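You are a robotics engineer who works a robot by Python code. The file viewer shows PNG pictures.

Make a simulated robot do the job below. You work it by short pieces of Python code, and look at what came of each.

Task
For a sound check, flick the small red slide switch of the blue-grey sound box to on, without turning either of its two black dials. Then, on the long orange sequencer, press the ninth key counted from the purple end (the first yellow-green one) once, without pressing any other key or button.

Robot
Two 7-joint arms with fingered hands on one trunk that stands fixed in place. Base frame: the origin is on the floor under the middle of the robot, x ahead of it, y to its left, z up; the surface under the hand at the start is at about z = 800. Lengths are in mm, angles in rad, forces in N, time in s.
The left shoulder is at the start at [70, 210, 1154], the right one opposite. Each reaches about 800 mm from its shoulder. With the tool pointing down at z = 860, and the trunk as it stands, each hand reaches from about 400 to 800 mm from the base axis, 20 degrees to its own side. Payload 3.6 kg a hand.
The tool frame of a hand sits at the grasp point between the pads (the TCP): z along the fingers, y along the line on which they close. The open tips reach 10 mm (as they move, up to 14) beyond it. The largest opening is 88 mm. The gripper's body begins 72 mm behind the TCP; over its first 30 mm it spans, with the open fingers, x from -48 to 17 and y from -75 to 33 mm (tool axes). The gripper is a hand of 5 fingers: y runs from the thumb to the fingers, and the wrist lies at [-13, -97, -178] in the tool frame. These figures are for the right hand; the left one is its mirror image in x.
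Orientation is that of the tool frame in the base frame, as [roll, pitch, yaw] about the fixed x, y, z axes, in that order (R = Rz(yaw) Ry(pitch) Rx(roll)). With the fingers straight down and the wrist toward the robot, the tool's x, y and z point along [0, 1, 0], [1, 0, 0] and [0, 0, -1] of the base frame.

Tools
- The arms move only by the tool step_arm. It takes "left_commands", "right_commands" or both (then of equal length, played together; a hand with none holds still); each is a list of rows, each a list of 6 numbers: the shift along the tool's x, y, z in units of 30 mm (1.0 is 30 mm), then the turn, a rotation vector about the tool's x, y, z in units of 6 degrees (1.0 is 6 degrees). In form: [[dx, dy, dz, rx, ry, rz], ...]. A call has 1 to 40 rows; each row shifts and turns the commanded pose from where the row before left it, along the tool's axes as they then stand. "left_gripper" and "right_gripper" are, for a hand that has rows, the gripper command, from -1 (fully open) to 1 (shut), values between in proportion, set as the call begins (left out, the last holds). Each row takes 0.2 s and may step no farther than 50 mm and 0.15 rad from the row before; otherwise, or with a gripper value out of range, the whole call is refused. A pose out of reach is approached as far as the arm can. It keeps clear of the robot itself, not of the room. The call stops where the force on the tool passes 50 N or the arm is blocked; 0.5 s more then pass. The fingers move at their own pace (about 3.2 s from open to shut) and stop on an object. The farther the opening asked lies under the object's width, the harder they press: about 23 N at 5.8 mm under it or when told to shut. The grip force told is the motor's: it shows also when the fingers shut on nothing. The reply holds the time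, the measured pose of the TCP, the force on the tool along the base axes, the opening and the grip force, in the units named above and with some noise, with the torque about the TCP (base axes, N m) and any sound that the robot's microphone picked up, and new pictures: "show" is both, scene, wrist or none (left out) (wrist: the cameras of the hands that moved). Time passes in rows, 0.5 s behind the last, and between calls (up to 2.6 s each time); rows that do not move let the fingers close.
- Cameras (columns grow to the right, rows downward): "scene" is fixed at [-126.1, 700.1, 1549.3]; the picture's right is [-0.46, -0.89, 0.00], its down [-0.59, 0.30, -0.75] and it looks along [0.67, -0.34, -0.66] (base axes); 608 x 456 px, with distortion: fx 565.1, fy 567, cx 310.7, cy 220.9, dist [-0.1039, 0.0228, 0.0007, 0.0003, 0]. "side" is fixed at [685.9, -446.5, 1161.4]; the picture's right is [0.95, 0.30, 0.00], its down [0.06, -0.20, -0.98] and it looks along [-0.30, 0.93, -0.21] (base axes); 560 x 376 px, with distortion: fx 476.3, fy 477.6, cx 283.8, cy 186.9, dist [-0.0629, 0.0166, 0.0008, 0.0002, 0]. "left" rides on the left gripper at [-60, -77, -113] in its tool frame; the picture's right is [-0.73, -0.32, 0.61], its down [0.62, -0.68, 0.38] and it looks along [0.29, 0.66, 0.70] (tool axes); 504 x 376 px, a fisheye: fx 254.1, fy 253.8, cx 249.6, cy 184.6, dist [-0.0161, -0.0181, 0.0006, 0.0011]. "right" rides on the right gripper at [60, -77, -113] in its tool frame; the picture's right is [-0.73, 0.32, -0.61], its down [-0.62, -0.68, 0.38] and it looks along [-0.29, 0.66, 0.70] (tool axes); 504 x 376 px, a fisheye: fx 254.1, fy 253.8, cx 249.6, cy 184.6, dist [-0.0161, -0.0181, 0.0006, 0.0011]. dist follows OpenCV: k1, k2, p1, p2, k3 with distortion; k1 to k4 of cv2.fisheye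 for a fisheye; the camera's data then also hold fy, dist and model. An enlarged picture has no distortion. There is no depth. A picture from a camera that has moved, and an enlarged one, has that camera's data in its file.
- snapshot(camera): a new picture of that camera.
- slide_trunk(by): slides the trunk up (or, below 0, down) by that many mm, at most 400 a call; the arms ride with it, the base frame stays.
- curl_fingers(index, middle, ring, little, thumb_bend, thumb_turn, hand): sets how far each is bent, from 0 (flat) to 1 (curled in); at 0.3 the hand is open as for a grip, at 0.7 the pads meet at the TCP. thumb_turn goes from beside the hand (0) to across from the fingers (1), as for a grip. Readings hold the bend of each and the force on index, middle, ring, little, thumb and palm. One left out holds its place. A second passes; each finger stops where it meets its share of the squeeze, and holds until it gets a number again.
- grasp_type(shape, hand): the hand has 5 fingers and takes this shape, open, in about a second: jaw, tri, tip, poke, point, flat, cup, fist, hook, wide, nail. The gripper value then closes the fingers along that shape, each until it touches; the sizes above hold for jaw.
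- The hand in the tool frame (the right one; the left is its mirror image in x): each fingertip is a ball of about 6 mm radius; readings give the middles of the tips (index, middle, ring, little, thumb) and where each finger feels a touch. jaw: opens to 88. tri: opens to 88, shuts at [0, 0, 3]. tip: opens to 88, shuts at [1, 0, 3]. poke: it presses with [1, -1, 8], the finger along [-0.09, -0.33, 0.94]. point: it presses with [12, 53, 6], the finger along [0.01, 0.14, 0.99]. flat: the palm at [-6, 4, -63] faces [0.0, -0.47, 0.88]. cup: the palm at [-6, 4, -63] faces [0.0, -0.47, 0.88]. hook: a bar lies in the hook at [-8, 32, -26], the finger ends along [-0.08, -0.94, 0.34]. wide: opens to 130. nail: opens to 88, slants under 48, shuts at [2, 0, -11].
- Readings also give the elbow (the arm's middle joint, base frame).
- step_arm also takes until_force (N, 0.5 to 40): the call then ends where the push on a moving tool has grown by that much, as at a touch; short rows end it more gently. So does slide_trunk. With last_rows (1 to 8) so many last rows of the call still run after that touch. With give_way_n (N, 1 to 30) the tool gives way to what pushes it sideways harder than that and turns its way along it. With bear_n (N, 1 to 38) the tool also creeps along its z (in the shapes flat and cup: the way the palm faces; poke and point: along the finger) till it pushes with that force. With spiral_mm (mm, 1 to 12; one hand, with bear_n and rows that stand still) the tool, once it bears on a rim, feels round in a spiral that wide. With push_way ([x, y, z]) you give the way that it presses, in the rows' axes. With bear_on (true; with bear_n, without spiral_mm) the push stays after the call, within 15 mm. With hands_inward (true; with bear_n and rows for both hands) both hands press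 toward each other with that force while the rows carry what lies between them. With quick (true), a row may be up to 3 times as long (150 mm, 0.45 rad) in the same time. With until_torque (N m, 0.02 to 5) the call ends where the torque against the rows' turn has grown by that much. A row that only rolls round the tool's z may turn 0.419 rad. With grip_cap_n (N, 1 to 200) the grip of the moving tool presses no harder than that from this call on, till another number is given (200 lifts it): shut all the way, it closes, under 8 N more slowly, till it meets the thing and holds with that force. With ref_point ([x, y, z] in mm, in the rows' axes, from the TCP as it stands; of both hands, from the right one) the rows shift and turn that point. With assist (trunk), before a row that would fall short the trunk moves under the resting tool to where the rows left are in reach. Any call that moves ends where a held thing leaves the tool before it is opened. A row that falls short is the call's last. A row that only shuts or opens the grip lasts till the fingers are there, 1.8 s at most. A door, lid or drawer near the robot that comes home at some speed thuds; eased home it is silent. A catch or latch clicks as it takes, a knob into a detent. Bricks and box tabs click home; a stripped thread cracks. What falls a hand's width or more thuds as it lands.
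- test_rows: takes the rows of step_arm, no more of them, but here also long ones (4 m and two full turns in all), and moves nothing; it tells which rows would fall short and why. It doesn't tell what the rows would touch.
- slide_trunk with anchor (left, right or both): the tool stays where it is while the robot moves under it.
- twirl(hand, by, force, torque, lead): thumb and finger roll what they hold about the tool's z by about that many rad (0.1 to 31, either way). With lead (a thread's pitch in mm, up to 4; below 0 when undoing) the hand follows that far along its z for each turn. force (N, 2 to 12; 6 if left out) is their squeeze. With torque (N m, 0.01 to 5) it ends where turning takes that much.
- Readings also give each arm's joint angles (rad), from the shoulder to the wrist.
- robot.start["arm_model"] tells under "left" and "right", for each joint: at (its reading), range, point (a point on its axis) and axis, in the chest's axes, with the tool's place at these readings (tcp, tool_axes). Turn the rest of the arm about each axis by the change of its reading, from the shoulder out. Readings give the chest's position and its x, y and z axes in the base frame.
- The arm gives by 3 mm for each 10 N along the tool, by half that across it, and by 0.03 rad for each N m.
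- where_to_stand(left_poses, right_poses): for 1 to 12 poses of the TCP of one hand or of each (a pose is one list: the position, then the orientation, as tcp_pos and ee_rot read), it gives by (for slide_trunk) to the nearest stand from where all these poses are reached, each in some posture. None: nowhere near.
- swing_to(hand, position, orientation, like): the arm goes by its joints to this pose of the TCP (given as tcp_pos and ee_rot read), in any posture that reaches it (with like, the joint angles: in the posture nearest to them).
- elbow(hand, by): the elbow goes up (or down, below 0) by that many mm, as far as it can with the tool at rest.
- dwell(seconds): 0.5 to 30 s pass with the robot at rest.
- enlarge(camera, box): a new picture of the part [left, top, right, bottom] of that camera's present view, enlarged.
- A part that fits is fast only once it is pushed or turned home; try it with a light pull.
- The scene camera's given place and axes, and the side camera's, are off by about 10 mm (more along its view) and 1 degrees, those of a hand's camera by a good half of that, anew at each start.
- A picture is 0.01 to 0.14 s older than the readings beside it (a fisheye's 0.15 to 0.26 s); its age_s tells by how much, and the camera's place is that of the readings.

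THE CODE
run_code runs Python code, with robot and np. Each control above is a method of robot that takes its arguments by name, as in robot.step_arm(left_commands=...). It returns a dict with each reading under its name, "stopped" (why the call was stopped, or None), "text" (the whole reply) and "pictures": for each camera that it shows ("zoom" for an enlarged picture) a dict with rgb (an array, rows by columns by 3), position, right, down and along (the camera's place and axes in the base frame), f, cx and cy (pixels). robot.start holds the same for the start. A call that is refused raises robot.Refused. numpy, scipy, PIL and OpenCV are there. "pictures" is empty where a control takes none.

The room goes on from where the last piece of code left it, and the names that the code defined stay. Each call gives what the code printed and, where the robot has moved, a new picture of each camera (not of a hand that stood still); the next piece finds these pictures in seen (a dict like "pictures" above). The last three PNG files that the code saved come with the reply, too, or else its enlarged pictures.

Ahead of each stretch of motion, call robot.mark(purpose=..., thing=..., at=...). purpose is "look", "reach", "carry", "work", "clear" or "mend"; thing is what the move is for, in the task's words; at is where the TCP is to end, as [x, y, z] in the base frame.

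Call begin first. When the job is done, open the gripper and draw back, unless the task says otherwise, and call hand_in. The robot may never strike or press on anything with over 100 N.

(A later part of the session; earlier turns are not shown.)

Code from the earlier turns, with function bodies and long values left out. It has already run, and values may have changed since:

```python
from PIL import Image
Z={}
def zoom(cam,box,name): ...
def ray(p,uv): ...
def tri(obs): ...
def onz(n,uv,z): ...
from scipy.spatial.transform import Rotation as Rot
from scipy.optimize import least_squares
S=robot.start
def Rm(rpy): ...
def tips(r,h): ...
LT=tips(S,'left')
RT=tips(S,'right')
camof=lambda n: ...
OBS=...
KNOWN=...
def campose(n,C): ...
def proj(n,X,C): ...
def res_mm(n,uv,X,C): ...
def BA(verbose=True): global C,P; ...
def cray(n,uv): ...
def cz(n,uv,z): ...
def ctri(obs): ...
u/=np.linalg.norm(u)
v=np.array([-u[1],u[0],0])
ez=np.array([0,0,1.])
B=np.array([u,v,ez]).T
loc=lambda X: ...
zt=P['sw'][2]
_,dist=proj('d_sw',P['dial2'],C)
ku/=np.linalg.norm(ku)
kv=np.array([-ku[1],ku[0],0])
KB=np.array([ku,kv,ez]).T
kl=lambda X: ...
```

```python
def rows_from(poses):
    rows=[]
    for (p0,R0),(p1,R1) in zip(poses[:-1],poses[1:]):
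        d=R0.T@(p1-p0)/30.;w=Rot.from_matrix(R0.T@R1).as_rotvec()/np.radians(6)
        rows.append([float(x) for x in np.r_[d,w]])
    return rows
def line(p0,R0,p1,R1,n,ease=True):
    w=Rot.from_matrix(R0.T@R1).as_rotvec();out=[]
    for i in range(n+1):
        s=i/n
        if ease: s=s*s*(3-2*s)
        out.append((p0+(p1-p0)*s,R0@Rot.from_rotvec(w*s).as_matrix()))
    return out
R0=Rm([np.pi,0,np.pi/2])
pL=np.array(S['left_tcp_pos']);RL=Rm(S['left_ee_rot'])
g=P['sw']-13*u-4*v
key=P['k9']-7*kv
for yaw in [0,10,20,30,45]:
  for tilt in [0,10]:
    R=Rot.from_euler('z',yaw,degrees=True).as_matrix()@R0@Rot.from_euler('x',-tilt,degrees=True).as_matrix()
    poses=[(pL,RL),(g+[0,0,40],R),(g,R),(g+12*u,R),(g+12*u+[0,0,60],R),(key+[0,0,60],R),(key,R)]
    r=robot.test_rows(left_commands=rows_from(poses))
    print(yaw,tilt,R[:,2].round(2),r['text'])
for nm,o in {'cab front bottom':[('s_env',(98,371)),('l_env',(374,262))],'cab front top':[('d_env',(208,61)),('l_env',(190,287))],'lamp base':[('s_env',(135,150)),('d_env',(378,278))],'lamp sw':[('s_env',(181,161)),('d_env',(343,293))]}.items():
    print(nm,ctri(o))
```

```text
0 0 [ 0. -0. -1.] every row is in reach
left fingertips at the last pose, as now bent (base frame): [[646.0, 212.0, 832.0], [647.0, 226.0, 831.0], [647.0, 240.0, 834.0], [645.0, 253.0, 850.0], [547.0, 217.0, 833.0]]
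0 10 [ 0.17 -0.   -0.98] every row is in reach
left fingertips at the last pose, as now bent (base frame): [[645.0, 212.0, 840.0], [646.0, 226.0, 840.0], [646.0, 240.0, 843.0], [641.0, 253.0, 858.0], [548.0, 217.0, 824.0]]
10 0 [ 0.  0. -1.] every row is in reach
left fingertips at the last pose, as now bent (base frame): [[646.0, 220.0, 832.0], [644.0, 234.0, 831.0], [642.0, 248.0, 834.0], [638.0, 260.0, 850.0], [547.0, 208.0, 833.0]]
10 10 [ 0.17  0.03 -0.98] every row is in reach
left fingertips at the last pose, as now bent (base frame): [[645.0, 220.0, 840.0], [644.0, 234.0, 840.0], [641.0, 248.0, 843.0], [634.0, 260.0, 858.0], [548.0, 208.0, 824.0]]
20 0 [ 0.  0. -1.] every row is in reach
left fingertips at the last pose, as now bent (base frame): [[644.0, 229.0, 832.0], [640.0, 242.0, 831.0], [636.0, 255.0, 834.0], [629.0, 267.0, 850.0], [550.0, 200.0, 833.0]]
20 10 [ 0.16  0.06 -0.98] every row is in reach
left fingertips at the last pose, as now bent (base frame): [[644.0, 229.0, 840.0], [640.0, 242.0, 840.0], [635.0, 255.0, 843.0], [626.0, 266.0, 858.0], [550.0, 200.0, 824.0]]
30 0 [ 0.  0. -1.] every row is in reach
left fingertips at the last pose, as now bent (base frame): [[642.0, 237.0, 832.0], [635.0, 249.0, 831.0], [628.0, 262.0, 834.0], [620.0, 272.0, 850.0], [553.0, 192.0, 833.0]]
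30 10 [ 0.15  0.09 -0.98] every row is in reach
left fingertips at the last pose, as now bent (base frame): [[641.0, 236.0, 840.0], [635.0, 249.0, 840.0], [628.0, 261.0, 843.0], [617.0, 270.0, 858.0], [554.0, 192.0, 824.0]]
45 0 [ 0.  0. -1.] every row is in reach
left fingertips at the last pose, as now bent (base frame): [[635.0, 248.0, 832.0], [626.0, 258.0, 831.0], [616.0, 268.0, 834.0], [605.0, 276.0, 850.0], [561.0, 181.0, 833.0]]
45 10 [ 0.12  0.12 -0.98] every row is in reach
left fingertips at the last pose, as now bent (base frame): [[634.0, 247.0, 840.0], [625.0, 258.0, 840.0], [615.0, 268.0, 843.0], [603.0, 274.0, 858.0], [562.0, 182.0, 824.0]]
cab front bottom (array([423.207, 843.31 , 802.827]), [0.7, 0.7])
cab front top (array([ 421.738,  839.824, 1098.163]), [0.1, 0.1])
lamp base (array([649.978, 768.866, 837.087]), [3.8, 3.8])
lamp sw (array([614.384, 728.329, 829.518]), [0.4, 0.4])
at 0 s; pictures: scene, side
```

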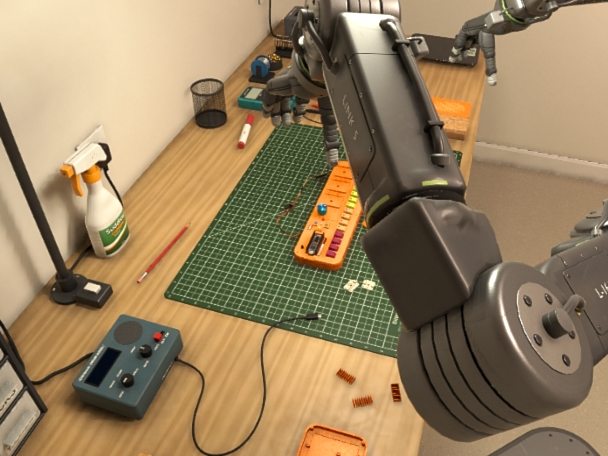

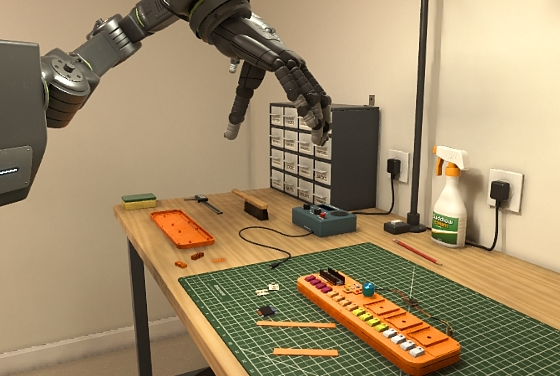

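```python
robot.mark(purpose='reach',thing='red slide switch of the sound box',at=[430,662,854])
r=robot.grasp_type(shape='poke',hand='left')
print(r['text']);last=r
zoom('scene',[250,60,360,170],'s_poke')
zoom('left',[130,130,330,330],'l_poke')
zoom('side',[215,20,290,85],'d_poke')
```

```text
time: 1.6
left_tcp_pos: [363.4, 431.1, 1192.0]
left_ee_rot: [-3.14, 0.002, 1.57]
left_contact_force: [0.1, -0.5, 1.0]
left_wrist_torque: [-0.02, 0.01, -0.03]
left_grip_width: 0.2
left_gripper_force: 0.0
left_shape: poke
left_bend: [0.67, 0.91, 0.93, 0.93, 1.0, 0.92]
left_finger forces: [0.0, 0.0, 0.0, 0.0, 0.1, 0.1]
left_fingertips: [[-0.4, 4.3, 4.0], [6.9, -2.8, -36.8], [21.0, -6.5, -44.1], [31.8, -7.3, -47.7], [-9.6, 0.5, -30.5]]
left_joint angles: [0.812, 2.032, -0.312, 1.998, 1.948, -1.279, 0.26]
left_elbow: [-5.4, 486.9, 1262.6]
right_tcp_pos: [534.6, 28.1, 1112.4]
right_ee_rot: [-3.141, 0.001, 1.573]
right_contact_force: [-0.2, 0.4, 0.2]
right_wrist_torque: [-0.01, -0.02, 0.02]
right_grip_width: 87.5
right_gripper_force: 0.1
right_shape: jaw
right_bend: [0.3, 0.3, 0.3, 0.3, 0.3, 0.97]
right_finger forces: [0.0, 0.0, 0.0, 0.0, 0.1, 0.0]
right_fingertips: [[5.2, 49.8, 2.3], [-8.9, 50.2, 3.2], [-22.8, 49.9, -0.5], [-36.4, 47.9, -15.7], [-0.2, -50.4, 0.9]]
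right_joint angles: [2.039, 0.271, -1.698, 1.646, -1.758, 1.412, -1.74]
right_elbow: [342.4, -262.0, 1286.1]
trunk travel left (down, up): [-689.0, 251.0]
chest position: [3.0, 2.5, 1153.1]
chest axes: [[1.0, 0.0, -0.0019], [0.0, 1.0, -0.0015], [0.0019, 0.0015, 1.0]]
s_poke {'position': array([-126.1,  700.1, 1549.3]), 'right': array([-0.459, -0.888,  0.   ]), 'down': array([-0.587,  0.303, -0.751]), 'along': array([ 0.667, -0.345, -0.661]), 'f': 2309.1, 'cx': 327.5, 'cy': 662.0, 'age_s': 0.101, 'rgb': (454, 608, 3)}
l_poke {'position': array([ 285.7,  373.1, 1306.5]), 'right': array([-0.325, -0.726, -0.606]), 'down': array([-0.681,  0.624, -0.383]), 'along': array([ 0.656,  0.288, -0.698]), 'f': 519.1, 'cx': 308.4, 'cy': 125.9, 'age_s': 0.231, 'rgb': (504, 504, 3)}
d_poke {'position': array([ 685.9, -446.5, 1161.4]), 'right': array([0.953, 0.304, 0.   ]), 'down': array([ 0.065, -0.202, -0.977]), 'along': array([-0.297,  0.931, -0.212]), 'f': 2706.6, 'cx': 459.5, 'cy': 954.9, 'age_s': 0.068, 'rgb': (375, 560, 3)}
at 2 s; pictures: scene, left, side, s_poke.png, l_poke.png, d_poke.png
```

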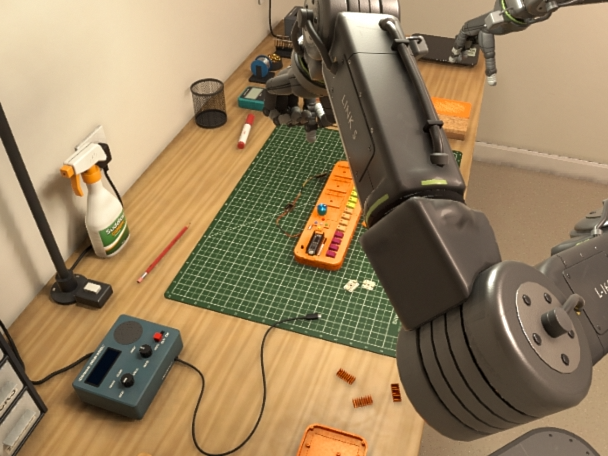

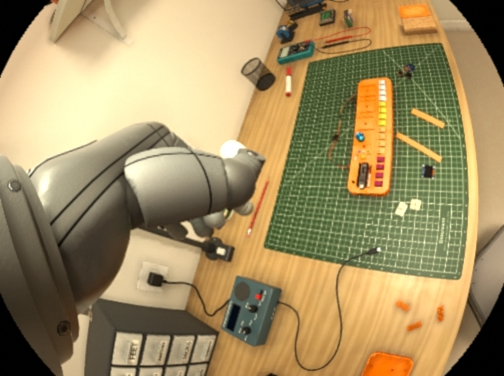

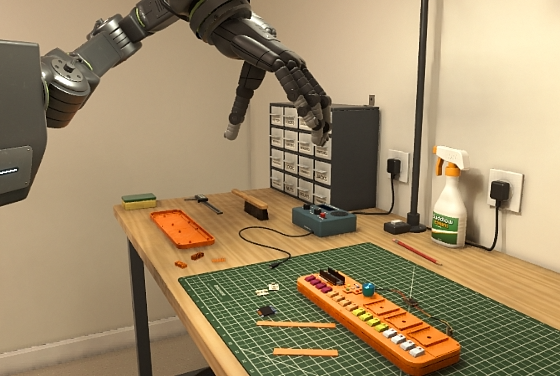

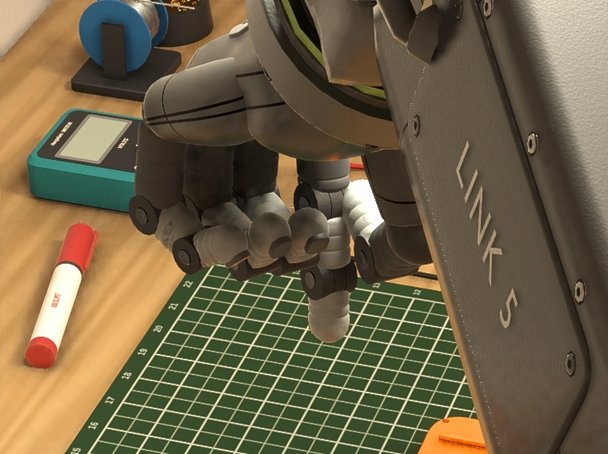

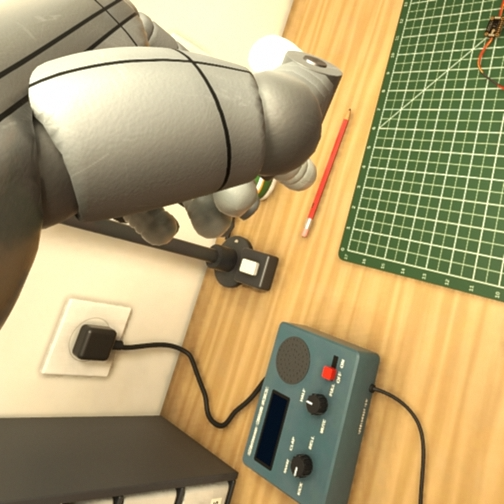

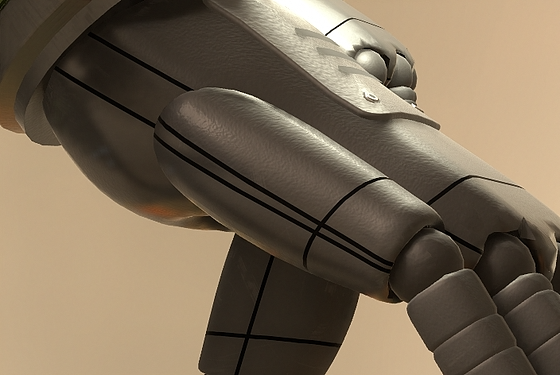

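```python
zoom('left',[225,272,285,332],'l_box2')
Rw=Rot.from_euler('z',10,degrees=True).as_matrix()@R0@Rot.from_euler('x',-10,degrees=True).as_matrix()@Rot.from_euler('y',5,degrees=True).as_matrix()
print('tool x',Rw[:,0],'finger dir',Rw@np.array([0.09,-0.33,0.94]),(Rw@np.array([0.09,-0.33,0.94]))@B)
assert Rw[2,0]>0
tipT=np.array([-0.4,4.3,4.0])
g=P['sw']-13.5*u-4*v
hover=g+[0,0,32]-Rw@tipT
pL=np.array(last['left_tcp_pos']);RL=Rm(last['left_ee_rot'])
def bez(p0,R0_,c1,c2,p1,R1,n):
    w=Rot.from_matrix(R0_.T@R1).as_rotvec()
    ts=np.linspace(0,1,400)[:,None]
    pts=(1-ts)**3*p0+3*(1-ts)**2*ts*c1+3*(1-ts)*ts**2*c2+ts**3*p1
    L=np.r_[0,np.cumsum(np.linalg.norm(np.diff(pts,axis=0),axis=1))];L/=L[-1];out=[]
    for i in range(n+1):
        s=i/n;s=s*s*(3-2*s)
        out.append((np.array([np.interp(s,L,pts[:,k]) for k in range(3)]),R0_@Rot.from_rotvec(w*s).as_matrix()))
    return out
path=bez(pL,RL,pL+(hover-pL)*[.4,.4,.25],hover+[0,0,90],hover,Rw,15)
rows=rows_from(path)
t=robot.test_rows(left_commands=rows);print(t['text'])
assert 'every row is in reach' in t['text']
robot.mark(purpose='reach',thing='red slide switch of the sound box',at=[float(x) for x in hover])
r=robot.step_arm(left_commands=rows);last=r
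print(r['text']);print('hover',hover,'tip',tips(r,'left')[0],loc(tips(r,'left')[0]))
cmd=(hover,Rw)
zoom('left',[215,165,325,275],'l_h1')
zoom('side',[296,175,356,225],'d_h1')
zoom('scene',[110,290,200,380],'s_h1')
```

```text
l_box2 {'position': array([ 285.7,  373.1, 1306.5]), 'right': array([-0.325, -0.726, -0.606]), 'down': array([-0.681,  0.624, -0.383]), 'along': array([ 0.656,  0.288, -0.698]), 'f': 1631.4, 'cx': 211.5, 'cy': -586.5, 'age_s': 0.231, 'rgb': (504, 504, 3)}
tool x [-0.188  0.978  0.086] finger dir [-0.191  0.141 -0.972] [-0.235 -0.035 -0.972]
every row is in reach
left fingertips at the last pose, as now bent (base frame): [[428.0, 661.0, 888.0], [413.0, 663.0, 928.0], [406.0, 675.0, 935.0], [403.0, 686.0, 940.0], [421.0, 648.0, 920.0]]
time: 6.2
left_tcp_pos: [423.1, 662.3, 891.6]
left_ee_rot: [2.968, -0.086, 1.76]
left_contact_force: [-0.6, -0.1, 0.2]
left_wrist_torque: [-0.03, 0.0, 0.02]
left_grip_width: 0.2
left_gripper_force: 0.0
left_shape: poke
left_bend: [0.71, 0.93, 0.95, 0.96, 1.0, 1.0]
left_finger forces: [0.0, 0.0, 0.1, 0.0, 0.0, 0.0]
left_fingertips: [[-2.2, 0.1, 2.9], [6.3, -2.9, -40.1], [20.8, -6.2, -47.3], [31.3, -6.8, -51.6], [-5.6, -2.5, -33.6]]
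left_joint angles: [0.869, 1.735, -1.347, 1.417, 1.957, -0.305, -0.354]
left_elbow: [56.8, 519.1, 1173.3]
right_tcp_pos: [534.6, 28.0, 1112.5]
right_ee_rot: [-3.141, 0.001, 1.573]
right_contact_force: [-0.2, -0.6, 0.2]
right_wrist_torque: [-0.01, 0.02, 0.02]
right_grip_width: 87.5
right_gripper_force: 0.0
right_shape: jaw
right_bend: [0.3, 0.3, 0.3, 0.3, 0.3, 0.97]
right_finger forces: [0.0, 0.1, 0.1, 0.1, 0.0, 0.1]
right_fingertips: [[5.2, 49.8, 2.3], [-8.9, 50.2, 3.2], [-22.8, 49.9, -0.5], [-36.4, 47.9, -15.7], [-0.2, -50.4, 0.9]]
right_joint angles: [2.037, 0.272, -1.698, 1.649, -1.759, 1.41, -1.738]
right_elbow: [338.2, -263.6, 1286.6]
left joints allow a turn about the tool's z of: [0.0, 0.0]
trunk travel left (down, up): [-689.0, 251.0]
chest position: [3.2, 2.5, 1154.4]
chest axes: [[1.0, 0.0, -0.0021], [0.0, 1.0, -0.002], [0.0021, 0.002, 1.0]]
hover [424.759 661.742 889.555] tip [424.055 660.499 888.582] [-16.   -9.4  34.2]
l_h1 {'position': array([341.9, 577.6, 984.9]), 'right': array([-0.085, -0.695, -0.714]), 'down': array([-0.718,  0.54 , -0.439]), 'along': array([ 0.691,  0.476, -0.545]), 'f': 1081.4, 'cx': 155.7, 'cy': 86.5, 'age_s': 0.239, 'rgb': (504, 504, 3)}
d_h1 {'position': array([ 685.9, -446.5, 1161.4]), 'right': array([0.953, 0.304, 0.   ]), 'down': array([ 0.065, -0.202, -0.977]), 'along': array([-0.297,  0.931, -0.212]), 'f': 3583.0, 'cx': -38.2, 'cy': 89.4, 'age_s': 0.076, 'rgb': (375, 560, 3)}
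s_h1 {'position': array([-126.1,  700.1, 1549.3]), 'right': array([-0.459, -0.888,  0.   ]), 'down': array([-0.587,  0.303, -0.751]), 'along': array([ 0.667, -0.345, -0.661]), 'f': 2772.2, 'cx': 1079.9, 'cy': -339.7, 'age_s': 0.076, 'rgb': (454, 608, 3)}
at 6 s; pictures: scene, left, side, l_h1.png, d_h1.png, s_h1.png
```

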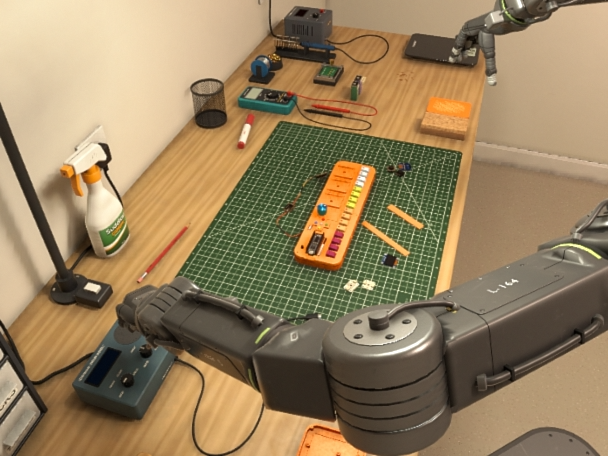

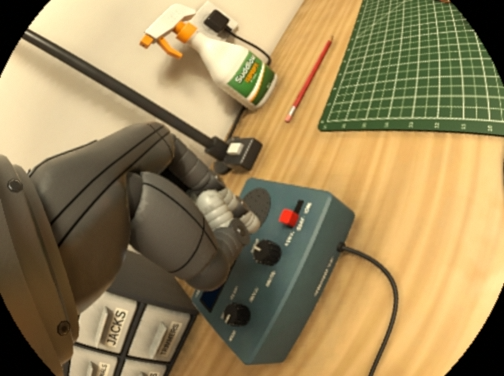

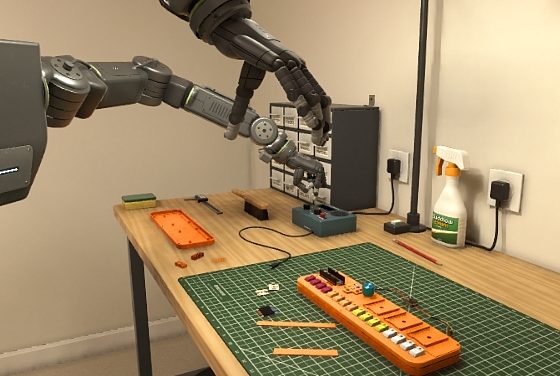

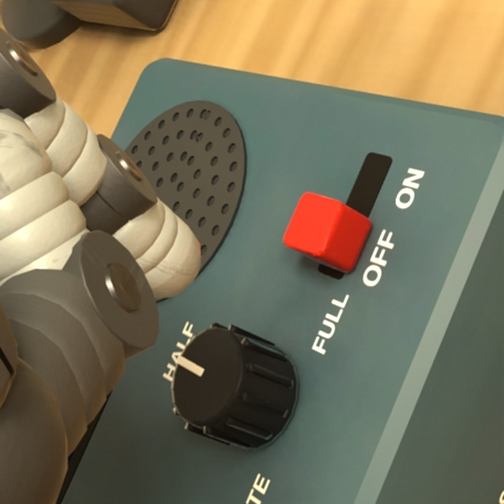

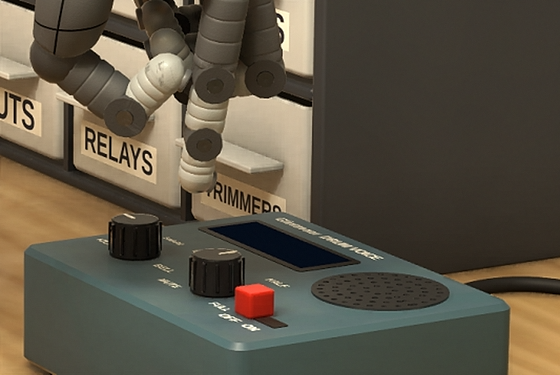

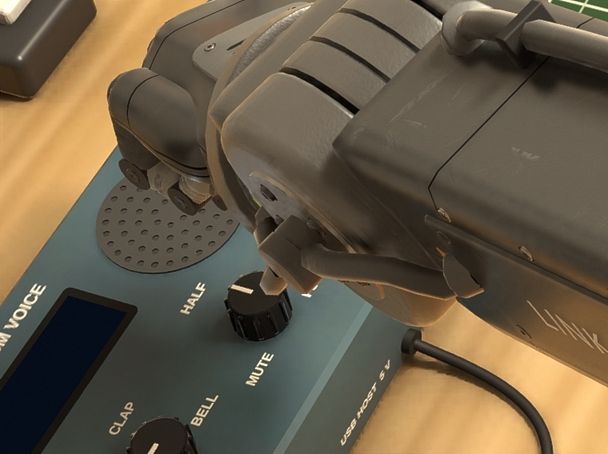

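```python
r=robot.snapshot(camera='left');print(r['text'][:900]);print(r.keys())
zoom('left',[232,185,317,270],'l_h2')
zoom('side',[303,188,337,222],'d_h2')
Image.fromarray(Z['l_box2']['rgb']).save('l_box2b.png')
for n in ['l_h2','d_h2']:
    print(n,'sw',proj(n,P['sw'],C),'dial',proj(n,P['dial2'],C),'tip',proj(n,tips(last,'left')[0],C))
```

```text
taken
dict_keys(['stopped', 'text', 'taken', 'pictures'])
l_h2 {'position': array([341.9, 577.6, 984.9]), 'right': array([-0.085, -0.695, -0.714]), 'down': array([-0.718,  0.54 , -0.439]), 'along': array([ 0.691,  0.476, -0.545]), 'f': 1404.5, 'cx': 103.0, 'cy': -2.4, 'age_s': 0.239, 'rgb': (504, 504, 3)}
d_h2 {'position': array([ 685.9, -446.5, 1161.4]), 'right': array([0.953, 0.304, 0.   ]), 'down': array([ 0.065, -0.202, -0.977]), 'along': array([-0.297,  0.931, -0.212]), 'f': 5272.8, 'cx': -121.0, 'cy': -12.2, 'age_s': 0.076, 'rgb': (375, 560, 3)}
l_h2 sw (array([313.42, 187.3 ]), np.float64(177.42376644128407)) dial (array([175.026, 392.702]), np.float64(174.0199066041208)) tip (array([106.598, 231.791]), np.float64(148.62357863107906))
d_h2 sw (array([309.475, 280.491]), np.float64(1161.7160542380864)) dial (array([252.841, 230.174]), np.float64(1188.9149924875355)) tip (array([235.956, 119.499]), np.float64(1164.0564837359184))
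at 6 s; pictures: l_h2.png, d_h2.png, l_box2b.png
```

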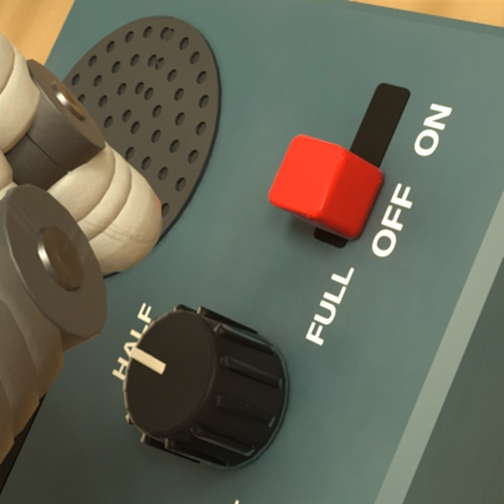

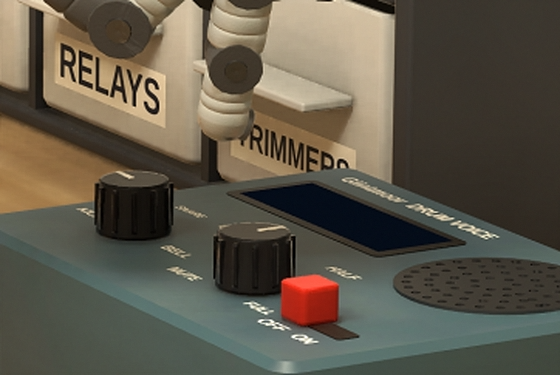

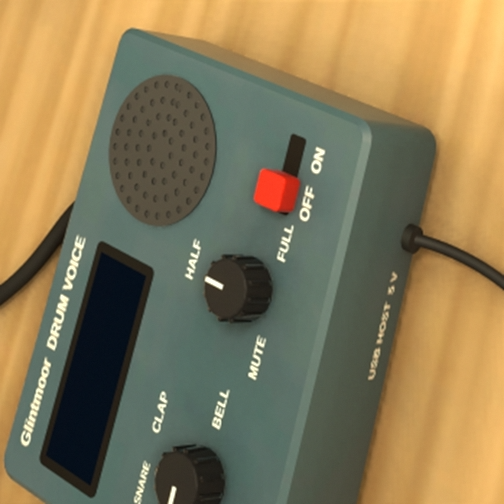

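```python
r=robot.dwell(seconds=0.5);last=r
def brief(r):
    print('t',r['time'],'stopped',r['stopped'],'tcp',r['left_tcp_pos'],r['left_ee_rot'],'F',r['left_contact_force'],'ff',r['left_finger forces'],'idx',r['left_fingertips'][0],'tip',tips(r,'left')[0].round(1))
    for l in r['text'].split('\n'):
        if not l.startswith(('left_','right_','chest','trunk','time')): print('   ',l)
brief(r)
zoom('left',[232,185,317,270],'l_h3')
zoom('side',[303,188,337,222],'d_h3')
zoom('left',[190,165,365,370],'l_h3w')
for n in ['l_h3','d_h3','l_h3w']:
    print(n,'sw',proj(n,P['sw'],C),'dial',proj(n,P['dial2'],C),'tip',proj(n,tips(last,'left')[0],C))
```

```text
t 6.7 stopped None tcp [423.4, 662.1, 891.6] [2.968, -0.085, 1.76] F [0.4, 0.8, -0.5] ff [0.0, 0.0, 0.0, 0.1, 0.0, 0.0] idx [-2.2, 0.1, 2.9] tip [424.4 660.3 888.6]
l_h3 {'position': array([342.2, 577.5, 985. ]), 'right': array([-0.085, -0.695, -0.714]), 'down': array([-0.718,  0.539, -0.44 ]), 'along': array([ 0.69 ,  0.475, -0.545]), 'f': 1404.5, 'cx': 103.0, 'cy': -2.4, 'age_s': 0.25, 'rgb': (504, 504, 3)}
d_h3 {'position': array([ 685.9, -446.5, 1161.4]), 'right': array([0.953, 0.304, 0.   ]), 'down': array([ 0.065, -0.202, -0.977]), 'along': array([-0.297,  0.931, -0.212]), 'f': 5272.8, 'cx': -121.0, 'cy': -12.2, 'age_s': 0.088, 'rgb': (375, 560, 3)}
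l_h3w {'position': array([342.2, 577.5, 985. ]), 'right': array([-0.085, -0.695, -0.714]), 'down': array([-0.718,  0.539, -0.44 ]), 'along': array([ 0.69 ,  0.475, -0.545]), 'f': 453.4, 'cx': 175.5, 'cy': 37.9, 'age_s': 0.25, 'rgb': (504, 504, 3)}
l_h3 sw (array([312.872, 189.947]), np.float64(177.34356999109133)) dial (array([174.305, 395.431]), np.float64(173.92995845431227)) tip (array([107.004, 231.612]), np.float64(148.63456670995646))
d_h3 sw (array([309.475, 280.491]), np.float64(1161.7160542380864)) dial (array([252.841, 230.174]), np.float64(1188.9149924875355)) tip (array([237.062, 119.787]), np.float64(1163.7778815730942))
l_h3w sw (array([243.251,  99.993]), np.float64(177.34356999109133)) dial (array([198.519, 166.328]), np.float64(173.92995845431227)) tip (array([176.793, 113.444]), np.float64(148.63456670995646))
at 7 s; pictures: scene, side, l_h3.png, d_h3.png, l_h3w.png
```

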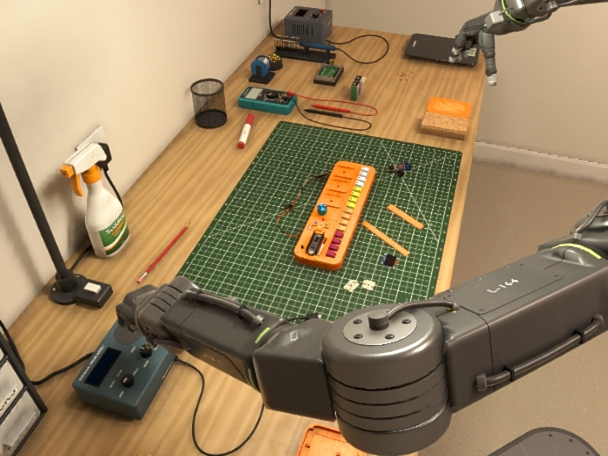

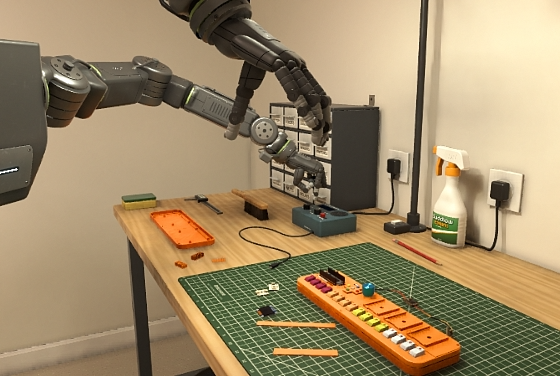

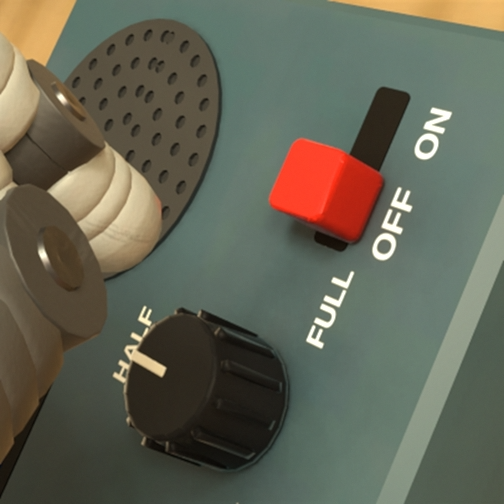

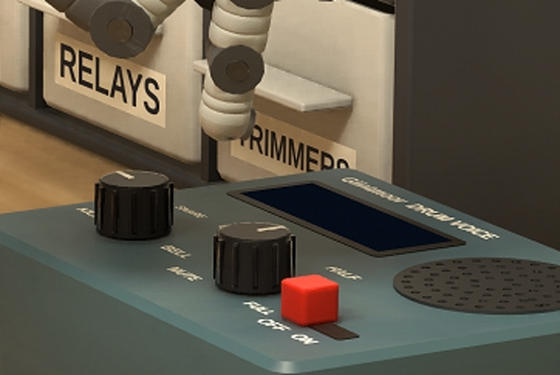

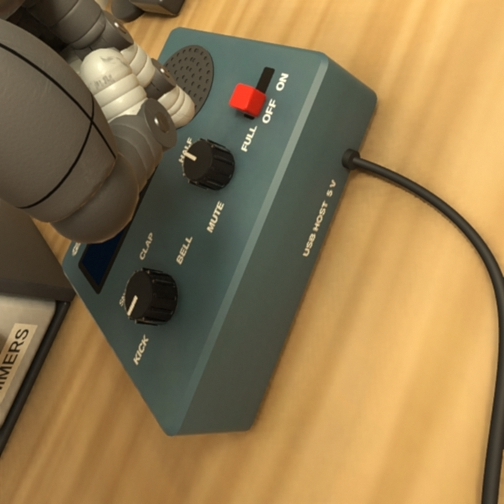

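```python
OBS['sw']+=[('l_h3',(305,181)),('l_box2',(272,190)),('d_h3',(309.5,280.5))]
OBS['dial2']=[('s_sw',(147,314)),('d_sw',(177,95)),('l_h3',(168,377)),('l_box2',(228,289))]
OBS['dial1']+=[('l_h3w',(138,293))]
OBS['ON']=[('s_sw',(379,170)),('d_sw',(241,231)),('l_h3',(433,134)),('l_box2',(318,160))]
OBS['OFF']=[('s_sw',(336,235)),('d_sw',(201,213)),('l_h3',(392,225)),('l_box2',(307,204))]
OBS['slotend']=[('s_sw',(339,131)),('d_sw',(294,230.5)),('l_h3',(394,89)),('l_box2',(298,135))]
OBS['cON']+=[('l_h3w',(327,56)),('l_box2',(366,125))]
OBS['cSPK']+=[('l_box2',(129,30)),('l_h3w',(174,29))]
OBS['cKICK']+=[('l_h3w',(168,433))]
T=tips(last,'left')[0]
KNOWN+=[('l_h3',(105,220),T),('d_h3',(228,115),T)]*3
BA()
print('tip local',loc(T),'visual tip',loc(ctri([('l_h3',(105,220)),('d_h3',(228,115))])[0]))
for k in ['dial2','ON','OFF','slotend']: print(k,loc(P[k]))
```

```text
[[13.448 -6.902 -5.898 -0.006 -0.001 -0.001]
 [ 7.389 -4.656 -1.062 -0.001  0.003  0.005]
 [ 5.685  4.172 -0.612  0.001 -0.008  0.014]
 [-5.153 -2.241 -3.748  0.011  0.01  -0.   ]]
sw [444.1 657.2 853.2] sd [0.5 0.6 0.5] [0.1, 0.2, 0.3, 0.6, 0.2]
dial2 [425.8 681.2 857.2] sd [0.5 0.6 0.6] [0.4, 0.1, 0.1, 0.6]
dial1 [387.7 719.4 856.6] sd [0.5 0.7 0.6] [0.9, 0.1, 0.6, 0.8]
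k9 [605.  222.7 831.4] sd [0.8 0.6 0.8] [0.1, 0.1, 0.1, 0.1]
k8 [592.3 235.4 831.5] sd [0.7 0.6 0.8] [0.1, 0.1, 0.0, 0.2]
k7 [579.6 248.1 831.5] sd [0.7 0.5 0.8] [0.1, 0.2, 0.2, 0.1]
k6 [566.8 260.8 831.5] sd [0.7 0.5 0.8] [0.0, 0.1, 0.2, 0.1]
k10 [617.8 210.  831.4] sd [0.8 0.6 0.8] [0.1, 0.2, 0.0, 0.2]
k11 [630.5 197.3 831.4] sd [0.8 0.6 0.8] [0.2, 0.1, 0.2, 0.1]
k1 [503.3 324.7 830.5] sd [0.7 0.5 0.7] [0.3, 0.5, 0.4, 0.2]
k16 [693.7 134.  831.6] sd [1.  0.8 0.9] [0.4, 0.4, 0.7]
hole1 [632.8 246.8 826.6] sd [0.8 0.6 0.8] [0.1, 0.2, 0.1, 0.1]
hole3 [705.1 174.5 827. ] sd [1.  0.7 0.9] [0.1, 0.1, 0.3, 0.2]
screw [573.2 222.3 825.9] sd [0.7 0.6 0.8] [0.1, 0.1, 0.1, 0.1]
blue [606.3 282.3 844.2] sd [0.7 0.6 0.8] [0.2, 0.3, 1.1, 0.5]
cON [446.4 622.7 843.3] sd [0.9 0.9 1.1] [0.7, 1.1, 0.6, 1.0]
cKICK [348.3 720.9 844. ] sd [0.8 1.2 1.2] [0.9, 0.1, 0.5, 0.3]
cSPK [520.4 697.2 843. ] sd [1.  1.  1.1] [0.7, 0.5, 0.8, 0.1]
cDISP [421.8 794.5 844.4] sd [0.9 1.3 1.2] [0.5, 0.3, 0.8]
ON [446.5 642.6 844.3] sd [0.5 0.6 0.6] [0.2, 0.1, 0.1, 0.2]
OFF [437.4 651.8 844.4] sd [0.5 0.6 0.6] [0.1, 0.1, 0.1, 0.1]
slotend [455.9 645.8 844.7] sd [0.5 0.6 0.6] [0.3, 0.7, 0.0, 0.4]
d_hand [-0.9  0.1 -0.1]
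d_hand [ 0.2 -0.5 -0.1]
d_tips [0.6 1.1 0.1]
d_tips [ 0.2 -1.  -0.1]
s_lhand [-0.1 -0.7 -0.1]
s_lhand [0.1 0.3 0. ]
s_lhand [ 0.4 -0.4 -0. ]
s_lhand [ 0.5 -0.   0. ]
s_lhand [0.5 0.3 0.1]
s_rhand [0.5 0.7 0. ]
s_rhand [-0.2  0.1  0.1]
s_rhand [-0.8 -0.6  0. ]
s_rhand [-0.5 -0.5 -0. ]
l_fing [-0.1 -0.  -0. ]
l_fing [-0.5 -0.4 -0.1]
l_fing [ 0.3 -0.7  0.1]
r_fing [-0.1  0.2  0. ]
r_fing [-0.6 -0.3  0.1]
r_fing [-0.4  0.2  0.1]
l_h3 [-0.2  0.3 -0. ]
d_h3 [-0.3  0.4  0. ]
l_h3 [-0.2  0.3 -0. ]
d_h3 [-0.3  0.4  0. ]
l_h3 [-0.2  0.3 -0. ]
d_h3 [-0.3  0.4  0. ]
tip local [-16.2 -11.6  35.3] visual tip [-15.8 -11.6  35.6]
dial2 [-29.9   4.2   4. ]
ON [12.  -8.6 -8.9]
OFF [-1.  -8.5 -8.8]
slotend [16.4  0.3 -8.5]
at 7 s; pictures: none, as the robot has not moved
```

```python
W=lambda l:P['sw']+B@np.array(l,float)
def rel_rows(pts,R):
    return [[float(x) for x in np.r_[R.T@(b-a)/30.,0,0,0]] for a,b in zip(pts[:-1],pts[1:])]
T=tips(last,'left')[0];Rn=Rm(last['left_ee_rot'])
goal=W([-13.7,-5.0,-0.6])
ss=[0,.08,.2,.33,.46,.59,.71,.81,.88,.93,.97,1]
pts=[T+(goal-T)*s for s in ss]
robot.mark(purpose='reach',thing='red slide switch of the sound box',at=[float(x) for x in np.array(last['left_tcp_pos'])+goal-T])
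r=robot.step_arm(left_commands=rel_rows(pts,Rn),until_force=2.5);last=r
brief(r);print('tip local',loc(tips(r,'left')[0]))
zoom('left',[205,165,305,275],'l_g1')
zoom('side',[303,195,343,225],'d_g1')
for n in ['l_g1','d_g1']:
    print(n,'sw',proj(n,P['sw'],C),'ON',proj(n,P['ON'],C),'tip',proj(n,tips(last,'left')[0],C))
```

```text
t 9.2 stopped None tcp [429.0, 664.3, 856.6] [2.968, -0.085, 1.76] F [0.4, -0.1, -0.4] ff [0.1, 0.0, 0.0, 0.1, 0.1, 0.0] idx [-2.2, 0.1, 2.9] tip [430.  662.5 853.6]
    left joints allow a turn about the tool's z of: [0.0, 0.0]
tip local [-13.8  -6.1   0.3]
l_g1 {'position': array([347.7, 579.9, 948.9]), 'right': array([-0.083, -0.697, -0.712]), 'down': array([-0.719,  0.537, -0.442]), 'along': array([ 0.691,  0.475, -0.545]), 'f': 1098.9, 'cx': 226.2, 'cy': 86.1, 'age_s': 0.258, 'rgb': (504, 504, 3)}
d_g1 {'position': array([ 685.9, -446.5, 1161.4]), 'right': array([0.953, 0.304, 0.   ]), 'down': array([ 0.065, -0.202, -0.977]), 'along': array([-0.297,  0.931, -0.212]), 'f': 5965.0, 'cx': -211.5, 'cy': -100.8, 'age_s': 0.096, 'rgb': (375, 560, 3)}
l_g1 sw (array([239.409, 159.624]), np.float64(156.02014462642205)) ON (array([354.104, 118.442]), np.float64(155.5508872280166)) tip (array([220.332, 258.536]), np.float64(148.6356114754616))
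d_g1 sw (array([274.477, 231.01 ]), np.float64(1166.0768905452812)) ON (array([269.411, 295.884]), np.float64(1153.6901079884553)) tip (array([210.537, 216.954]), np.float64(1175.1246966272577))
at 9 s; pictures: scene, left, side, l_g1.png, d_g1.png
```

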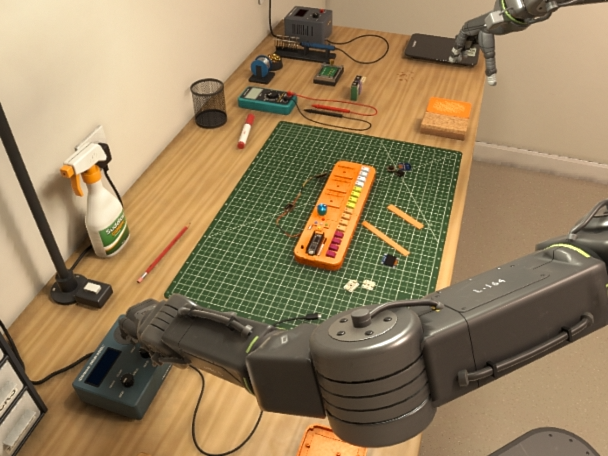

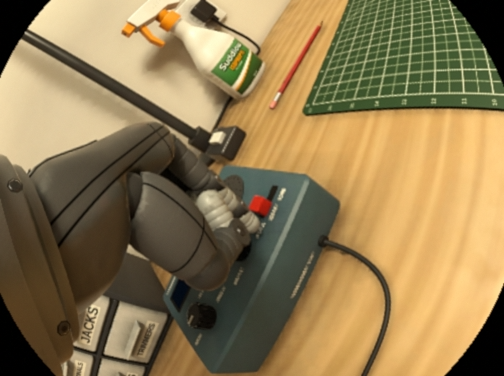

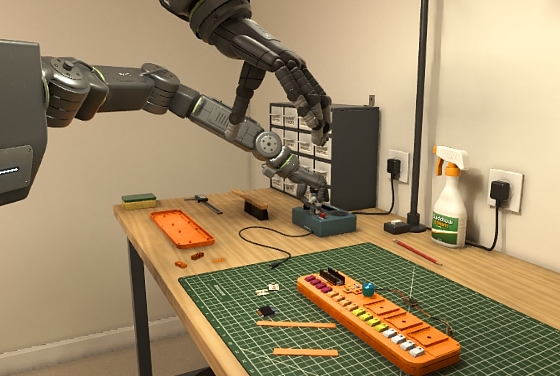

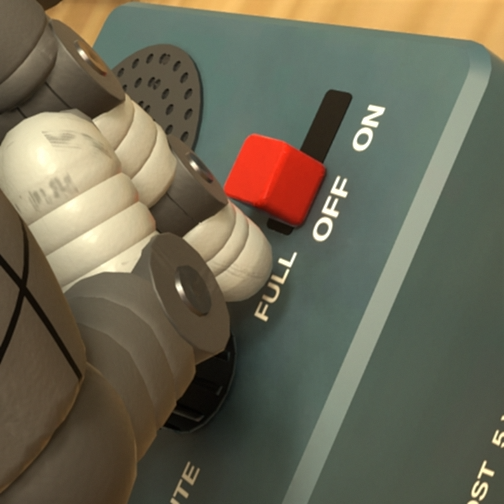

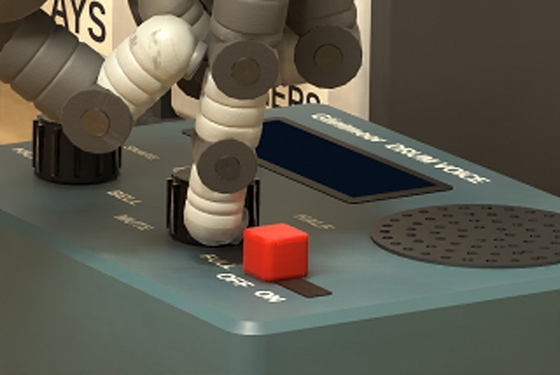

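```python
Rn=Rm(last['left_ee_rot'])
L=[[-13.8,-5.6,-0.3],[-13,-4.3,-0.8],[-12,-3,-1.1],[-10.8,-2.2,-1.2],[-9.5,-2,-1.2],[-8.2,-2,-1.2],[-6.9,-2,-1.2],[-5.6,-2,-1.2],[-4.4,-2,-1.2],[-3.3,-2,-1.2],[-2.4,-2,-1.2],[-1.7,-2,-1.2]]
pts=[W(l) for l in L]
robot.mark(purpose='work',thing='red slide switch of the sound box',at=[float(x) for x in np.array(last['left_tcp_pos'])+pts[-1]-pts[0]])
r=robot.step_arm(left_commands=rel_rows(pts,Rn),until_force=7);last=r
brief(r);print('tip local',loc(tips(r,'left')[0]));print(r['text'])
zoom('left',[205,165,305,275],'l_g2')
zoom('side',[303,195,343,225],'d_g2')
```

```text
t 12.1 stopped None tcp [441.9, 658.4, 855.4] [2.968, -0.085, 1.76] F [-1.4, 0.5, 0.4] ff [1.1, 0.0, 0.1, 0.0, 0.0, 0.0] idx [-2.2, 0.1, 2.9] tip [442.9 656.6 852.4]
    left joints allow a turn about the tool's z of: [0.0, 0.0]
tip local [-0.5 -1.3 -0.9]
time: 12.1
left_tcp_pos: [441.9, 658.4, 855.4]
left_ee_rot: [2.968, -0.085, 1.76]
left_contact_force: [-1.4, 0.5, 0.4]
left_wrist_torque: [0.01, -0.04, 0.03]
left_grip_width: 0.2
left_gripper_force: 0.0
left_shape: poke
left_bend: [0.71, 0.93, 0.95, 0.96, 1.0, 1.0]
left_finger forces: [1.1, 0.0, 0.1, 0.0, 0.0, 0.0]
left_fingertips: [[-2.2, 0.1, 2.9], [6.3, -2.9, -40.1], [20.8, -6.2, -47.3], [31.3, -6.8, -51.6], [-5.6, -2.5, -33.6]]
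left_touch: [[-5.5, 5.5, 2.9], -, -, -, -]
left_joint angles: [0.862, 1.63, -1.391, 1.332, 1.962, -0.251, -0.37]
left_elbow: [82.1, 518.2, 1150.6]
right_tcp_pos: [534.7, 28.3, 1112.4]
right_ee_rot: [-3.141, 0.001, 1.573]
right_contact_force: [0.2, 0.0, -0.5]
right_wrist_torque: [0.03, 0.01, 0.02]
right_grip_width: 87.5
right_gripper_force: 0.0
right_shape: jaw
right_bend: [0.3, 0.3, 0.3, 0.3, 0.3, 0.97]
right_finger forces: [0.1, 0.0, 0.0, 0.0, 0.0, 0.0]
right_fingertips: [[5.2, 49.8, 2.3], [-8.9, 50.2, 3.2], [-22.8, 49.9, -0.5], [-36.4, 47.9, -15.7], [-0.2, -50.4, 0.9]]
right_joint angles: [2.037, 0.272, -1.698, 1.649, -1.759, 1.41, -1.738]
right_elbow: [338.2, -263.6, 1286.6]
left joints allow a turn about the tool's z of: [0.0, 0.0]
trunk travel left (down, up): [-689.0, 251.0]
chest position: [3.2, 2.8, 1154.4]
chest axes: [[1.0, 0.0, -0.0022], [0.0, 1.0, -0.0023], [0.0022, 0.0023, 1.0]]
l_g2 {'position': array([358.7, 573.9, 949.1]), 'right': array([-0.084, -0.697, -0.713]), 'down': array([-0.719,  0.537, -0.441]), 'along': array([ 0.69 ,  0.475, -0.546]), 'f': 1098.9, 'cx': 226.2, 'cy': 86.1, 'age_s': 0.234, 'rgb': (504, 504, 3)}
d_g2 {'position': array([ 685.9, -446.5, 1161.4]), 'right': array([0.953, 0.304, 0.   ]), 'down': array([ 0.065, -0.202, -0.977]), 'along': array([-0.297,  0.931, -0.212]), 'f': 5965.0, 'cx': -211.5, 'cy': -100.8, 'age_s': 0.072, 'rgb': (375, 560, 3)}
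at 12 s; pictures: scene, left, side, l_g2.png, d_g2.png
```

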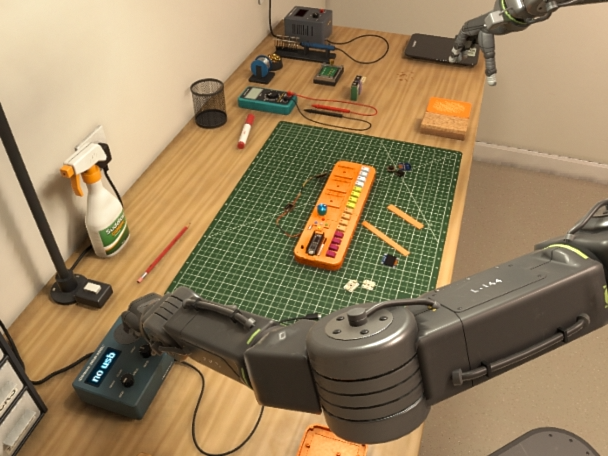

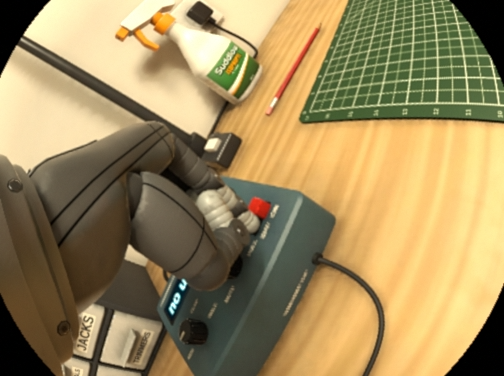

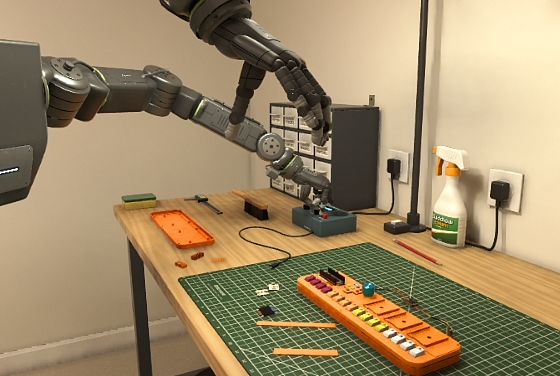

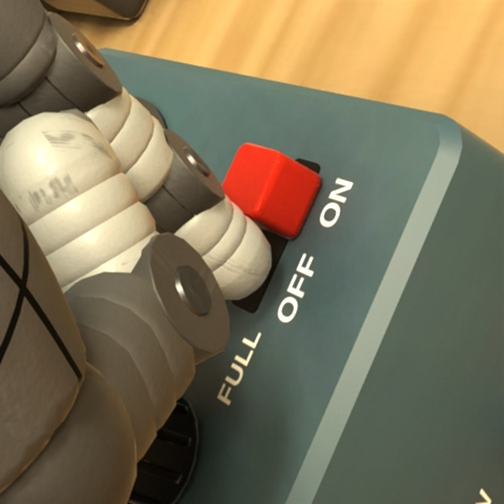

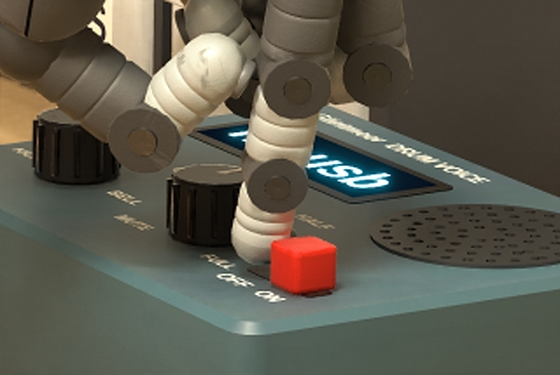

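```python
tipT=np.array(last['left_fingertips'][0]);Rn=Rm(last['left_ee_rot']);p0=np.array(last['left_tcp_pos'])
ku=P['k16']-P['k1'];ku[2]=0;ku/=np.linalg.norm(ku);kv=np.array([-ku[1],ku[0],0]);KB=np.array([ku,kv,ez]).T
kl=lambda X:((X-P['k9'])@KB).round(1)
KW=lambda l:P['k9']+KB@np.array(l,float)
hov=KW([0,-6.8,20])-Rn@tipT
up=[p0,p0-1.0*u+[0,0,2],p0-1.5*u+[0,0,9],p0-1.5*u+[0,0,22]]
ts=np.linspace(0,1,600)[:,None];a=up[-1];c1=a+[10,-25,85];c2=hov+[-15,40,100]
cur=(1-ts)**3*a+3*(1-ts)**2*ts*c1+3*(1-ts)*ts**2*c2+ts**3*hov
Ls=np.r_[0,np.cumsum(np.linalg.norm(np.diff(cur,axis=0),axis=1))]
w=np.array([20,28,35,40,43,43,43,43,43,43,40,35,28,21,14,8,3.]);s=np.cumsum(w)/w.sum()*Ls[-1]
pts=up+[np.array([np.interp(x,Ls,cur[:,k]) for k in range(3)]) for x in s]
print(Ls[-1],np.array(pts).round(0))
rows=rel_rows(pts,Rn)
t=robot.test_rows(left_commands=rows);print(t['text'])
assert 'every row is in reach' in t['text']
robot.mark(purpose='reach',thing='ninth key of the orange sequencer (first yellow-green)',at=[float(x) for x in hov])
r=robot.step_arm(left_commands=rows+[[0]*6]);last=r
brief(r);print('tip local',kl(tips(r,'left')[0]))
zoom('left',[225,170,325,270],'l_k1')
zoom('side',[335,280,395,330],'d_k1')
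zoom('scene',[70,305,200,425],'s_box2')
for n in ['l_k1','d_k1']:
    print(n,[(k,proj(n,P[k],C)[0].round(0)) for k in ['k8','k9','k10','k11','screw']],'tip',proj(n,tips(last,'left')[0],C))
```

```text
506.942784771991 [[442. 658. 855.]
 [441. 659. 857.]
 [441. 659. 864.]
 [441. 659. 877.]
 [444. 650. 893.]
 [452. 629. 908.]
 [463. 600. 920.]
 [475. 565. 928.]
 [489. 526. 933.]
 [503. 487. 936.]
 [517. 449. 935.]
 [531. 410. 933.]
 [545. 372. 928.]
 [558. 334. 921.]
 [571. 299. 911.]
 [581. 269. 899.]
 [589. 247. 886.]
 [595. 233. 874.]
 [597. 224. 864.]
 [599. 221. 857.]
 [599. 220. 854.]]
every row is in reach
left fingertips at the last pose, as now bent (base frame): [[599.0, 218.0, 849.0], [587.0, 221.0, 892.0], [581.0, 233.0, 899.0], [577.0, 242.0, 905.0], [590.0, 210.0, 885.0]]
t 17.3 stopped None tcp [597.7, 219.7, 853.4] [2.968, -0.085, 1.76] F [0.5, 0.6, 0.0] ff [0.0, 0.0, 0.0, 0.0, 0.0, 0.1] idx [-2.4, 0.4, 1.4] tip [598.8 217.6 851.9]
    left joints allow a turn about the tool's z of: [2.269, -0.175]
tip local [-0.8 -8.  20.5]
l_k1 {'position': array([516.3, 135. , 947. ]), 'right': array([-0.084, -0.697, -0.712]), 'down': array([-0.718,  0.538, -0.442]), 'along': array([ 0.692,  0.474, -0.545]), 'f': 1194.3, 'cx': 121.2, 'cy': 70.8, 'age_s': 0.251, 'rgb': (504, 504, 3)}
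d_k1 {'position': array([ 685.9, -446.5, 1161.4]), 'right': array([0.953, 0.304, 0.   ]), 'down': array([ 0.065, -0.202, -0.977]), 'along': array([-0.297,  0.931, -0.212]), 'f': 3523.9, 'cx': -324.8, 'cy': -689.0, 'age_s': 0.089, 'rgb': (375, 560, 3)}
s_box2 {'position': array([-126.1,  700.1, 1549.3]), 'right': array([-0.459, -0.888,  0.   ]), 'down': array([-0.587,  0.303, -0.751]), 'along': array([ 0.667, -0.345, -0.661]), 'f': 2043.4, 'cx': 954.8, 'cy': -304.9, 'age_s': 0.088, 'rgb': (454, 608, 3)}
l_k1 [('k8', array([137., 410.])), ('k9', array([192., 290.])), ('k10', array([244., 172.])), ('k11', array([295.,  59.])), ('screw', array([258., 521.]))] tip (array([113.91 , 257.877]), np.float64(148.62016179548732))
d_k1 [('k8', array([202., 182.])), ('k9', array([254., 218.])), ('k10', array([309., 255.])), ('k11', array([366., 293.])), ('screw', array([ 99., 222.]))] tip (array([222.465, 131.407]), np.float64(711.3683669137596))
at 17 s; pictures: scene, left, side, l_k1.png, d_k1.png, s_box2.png
```

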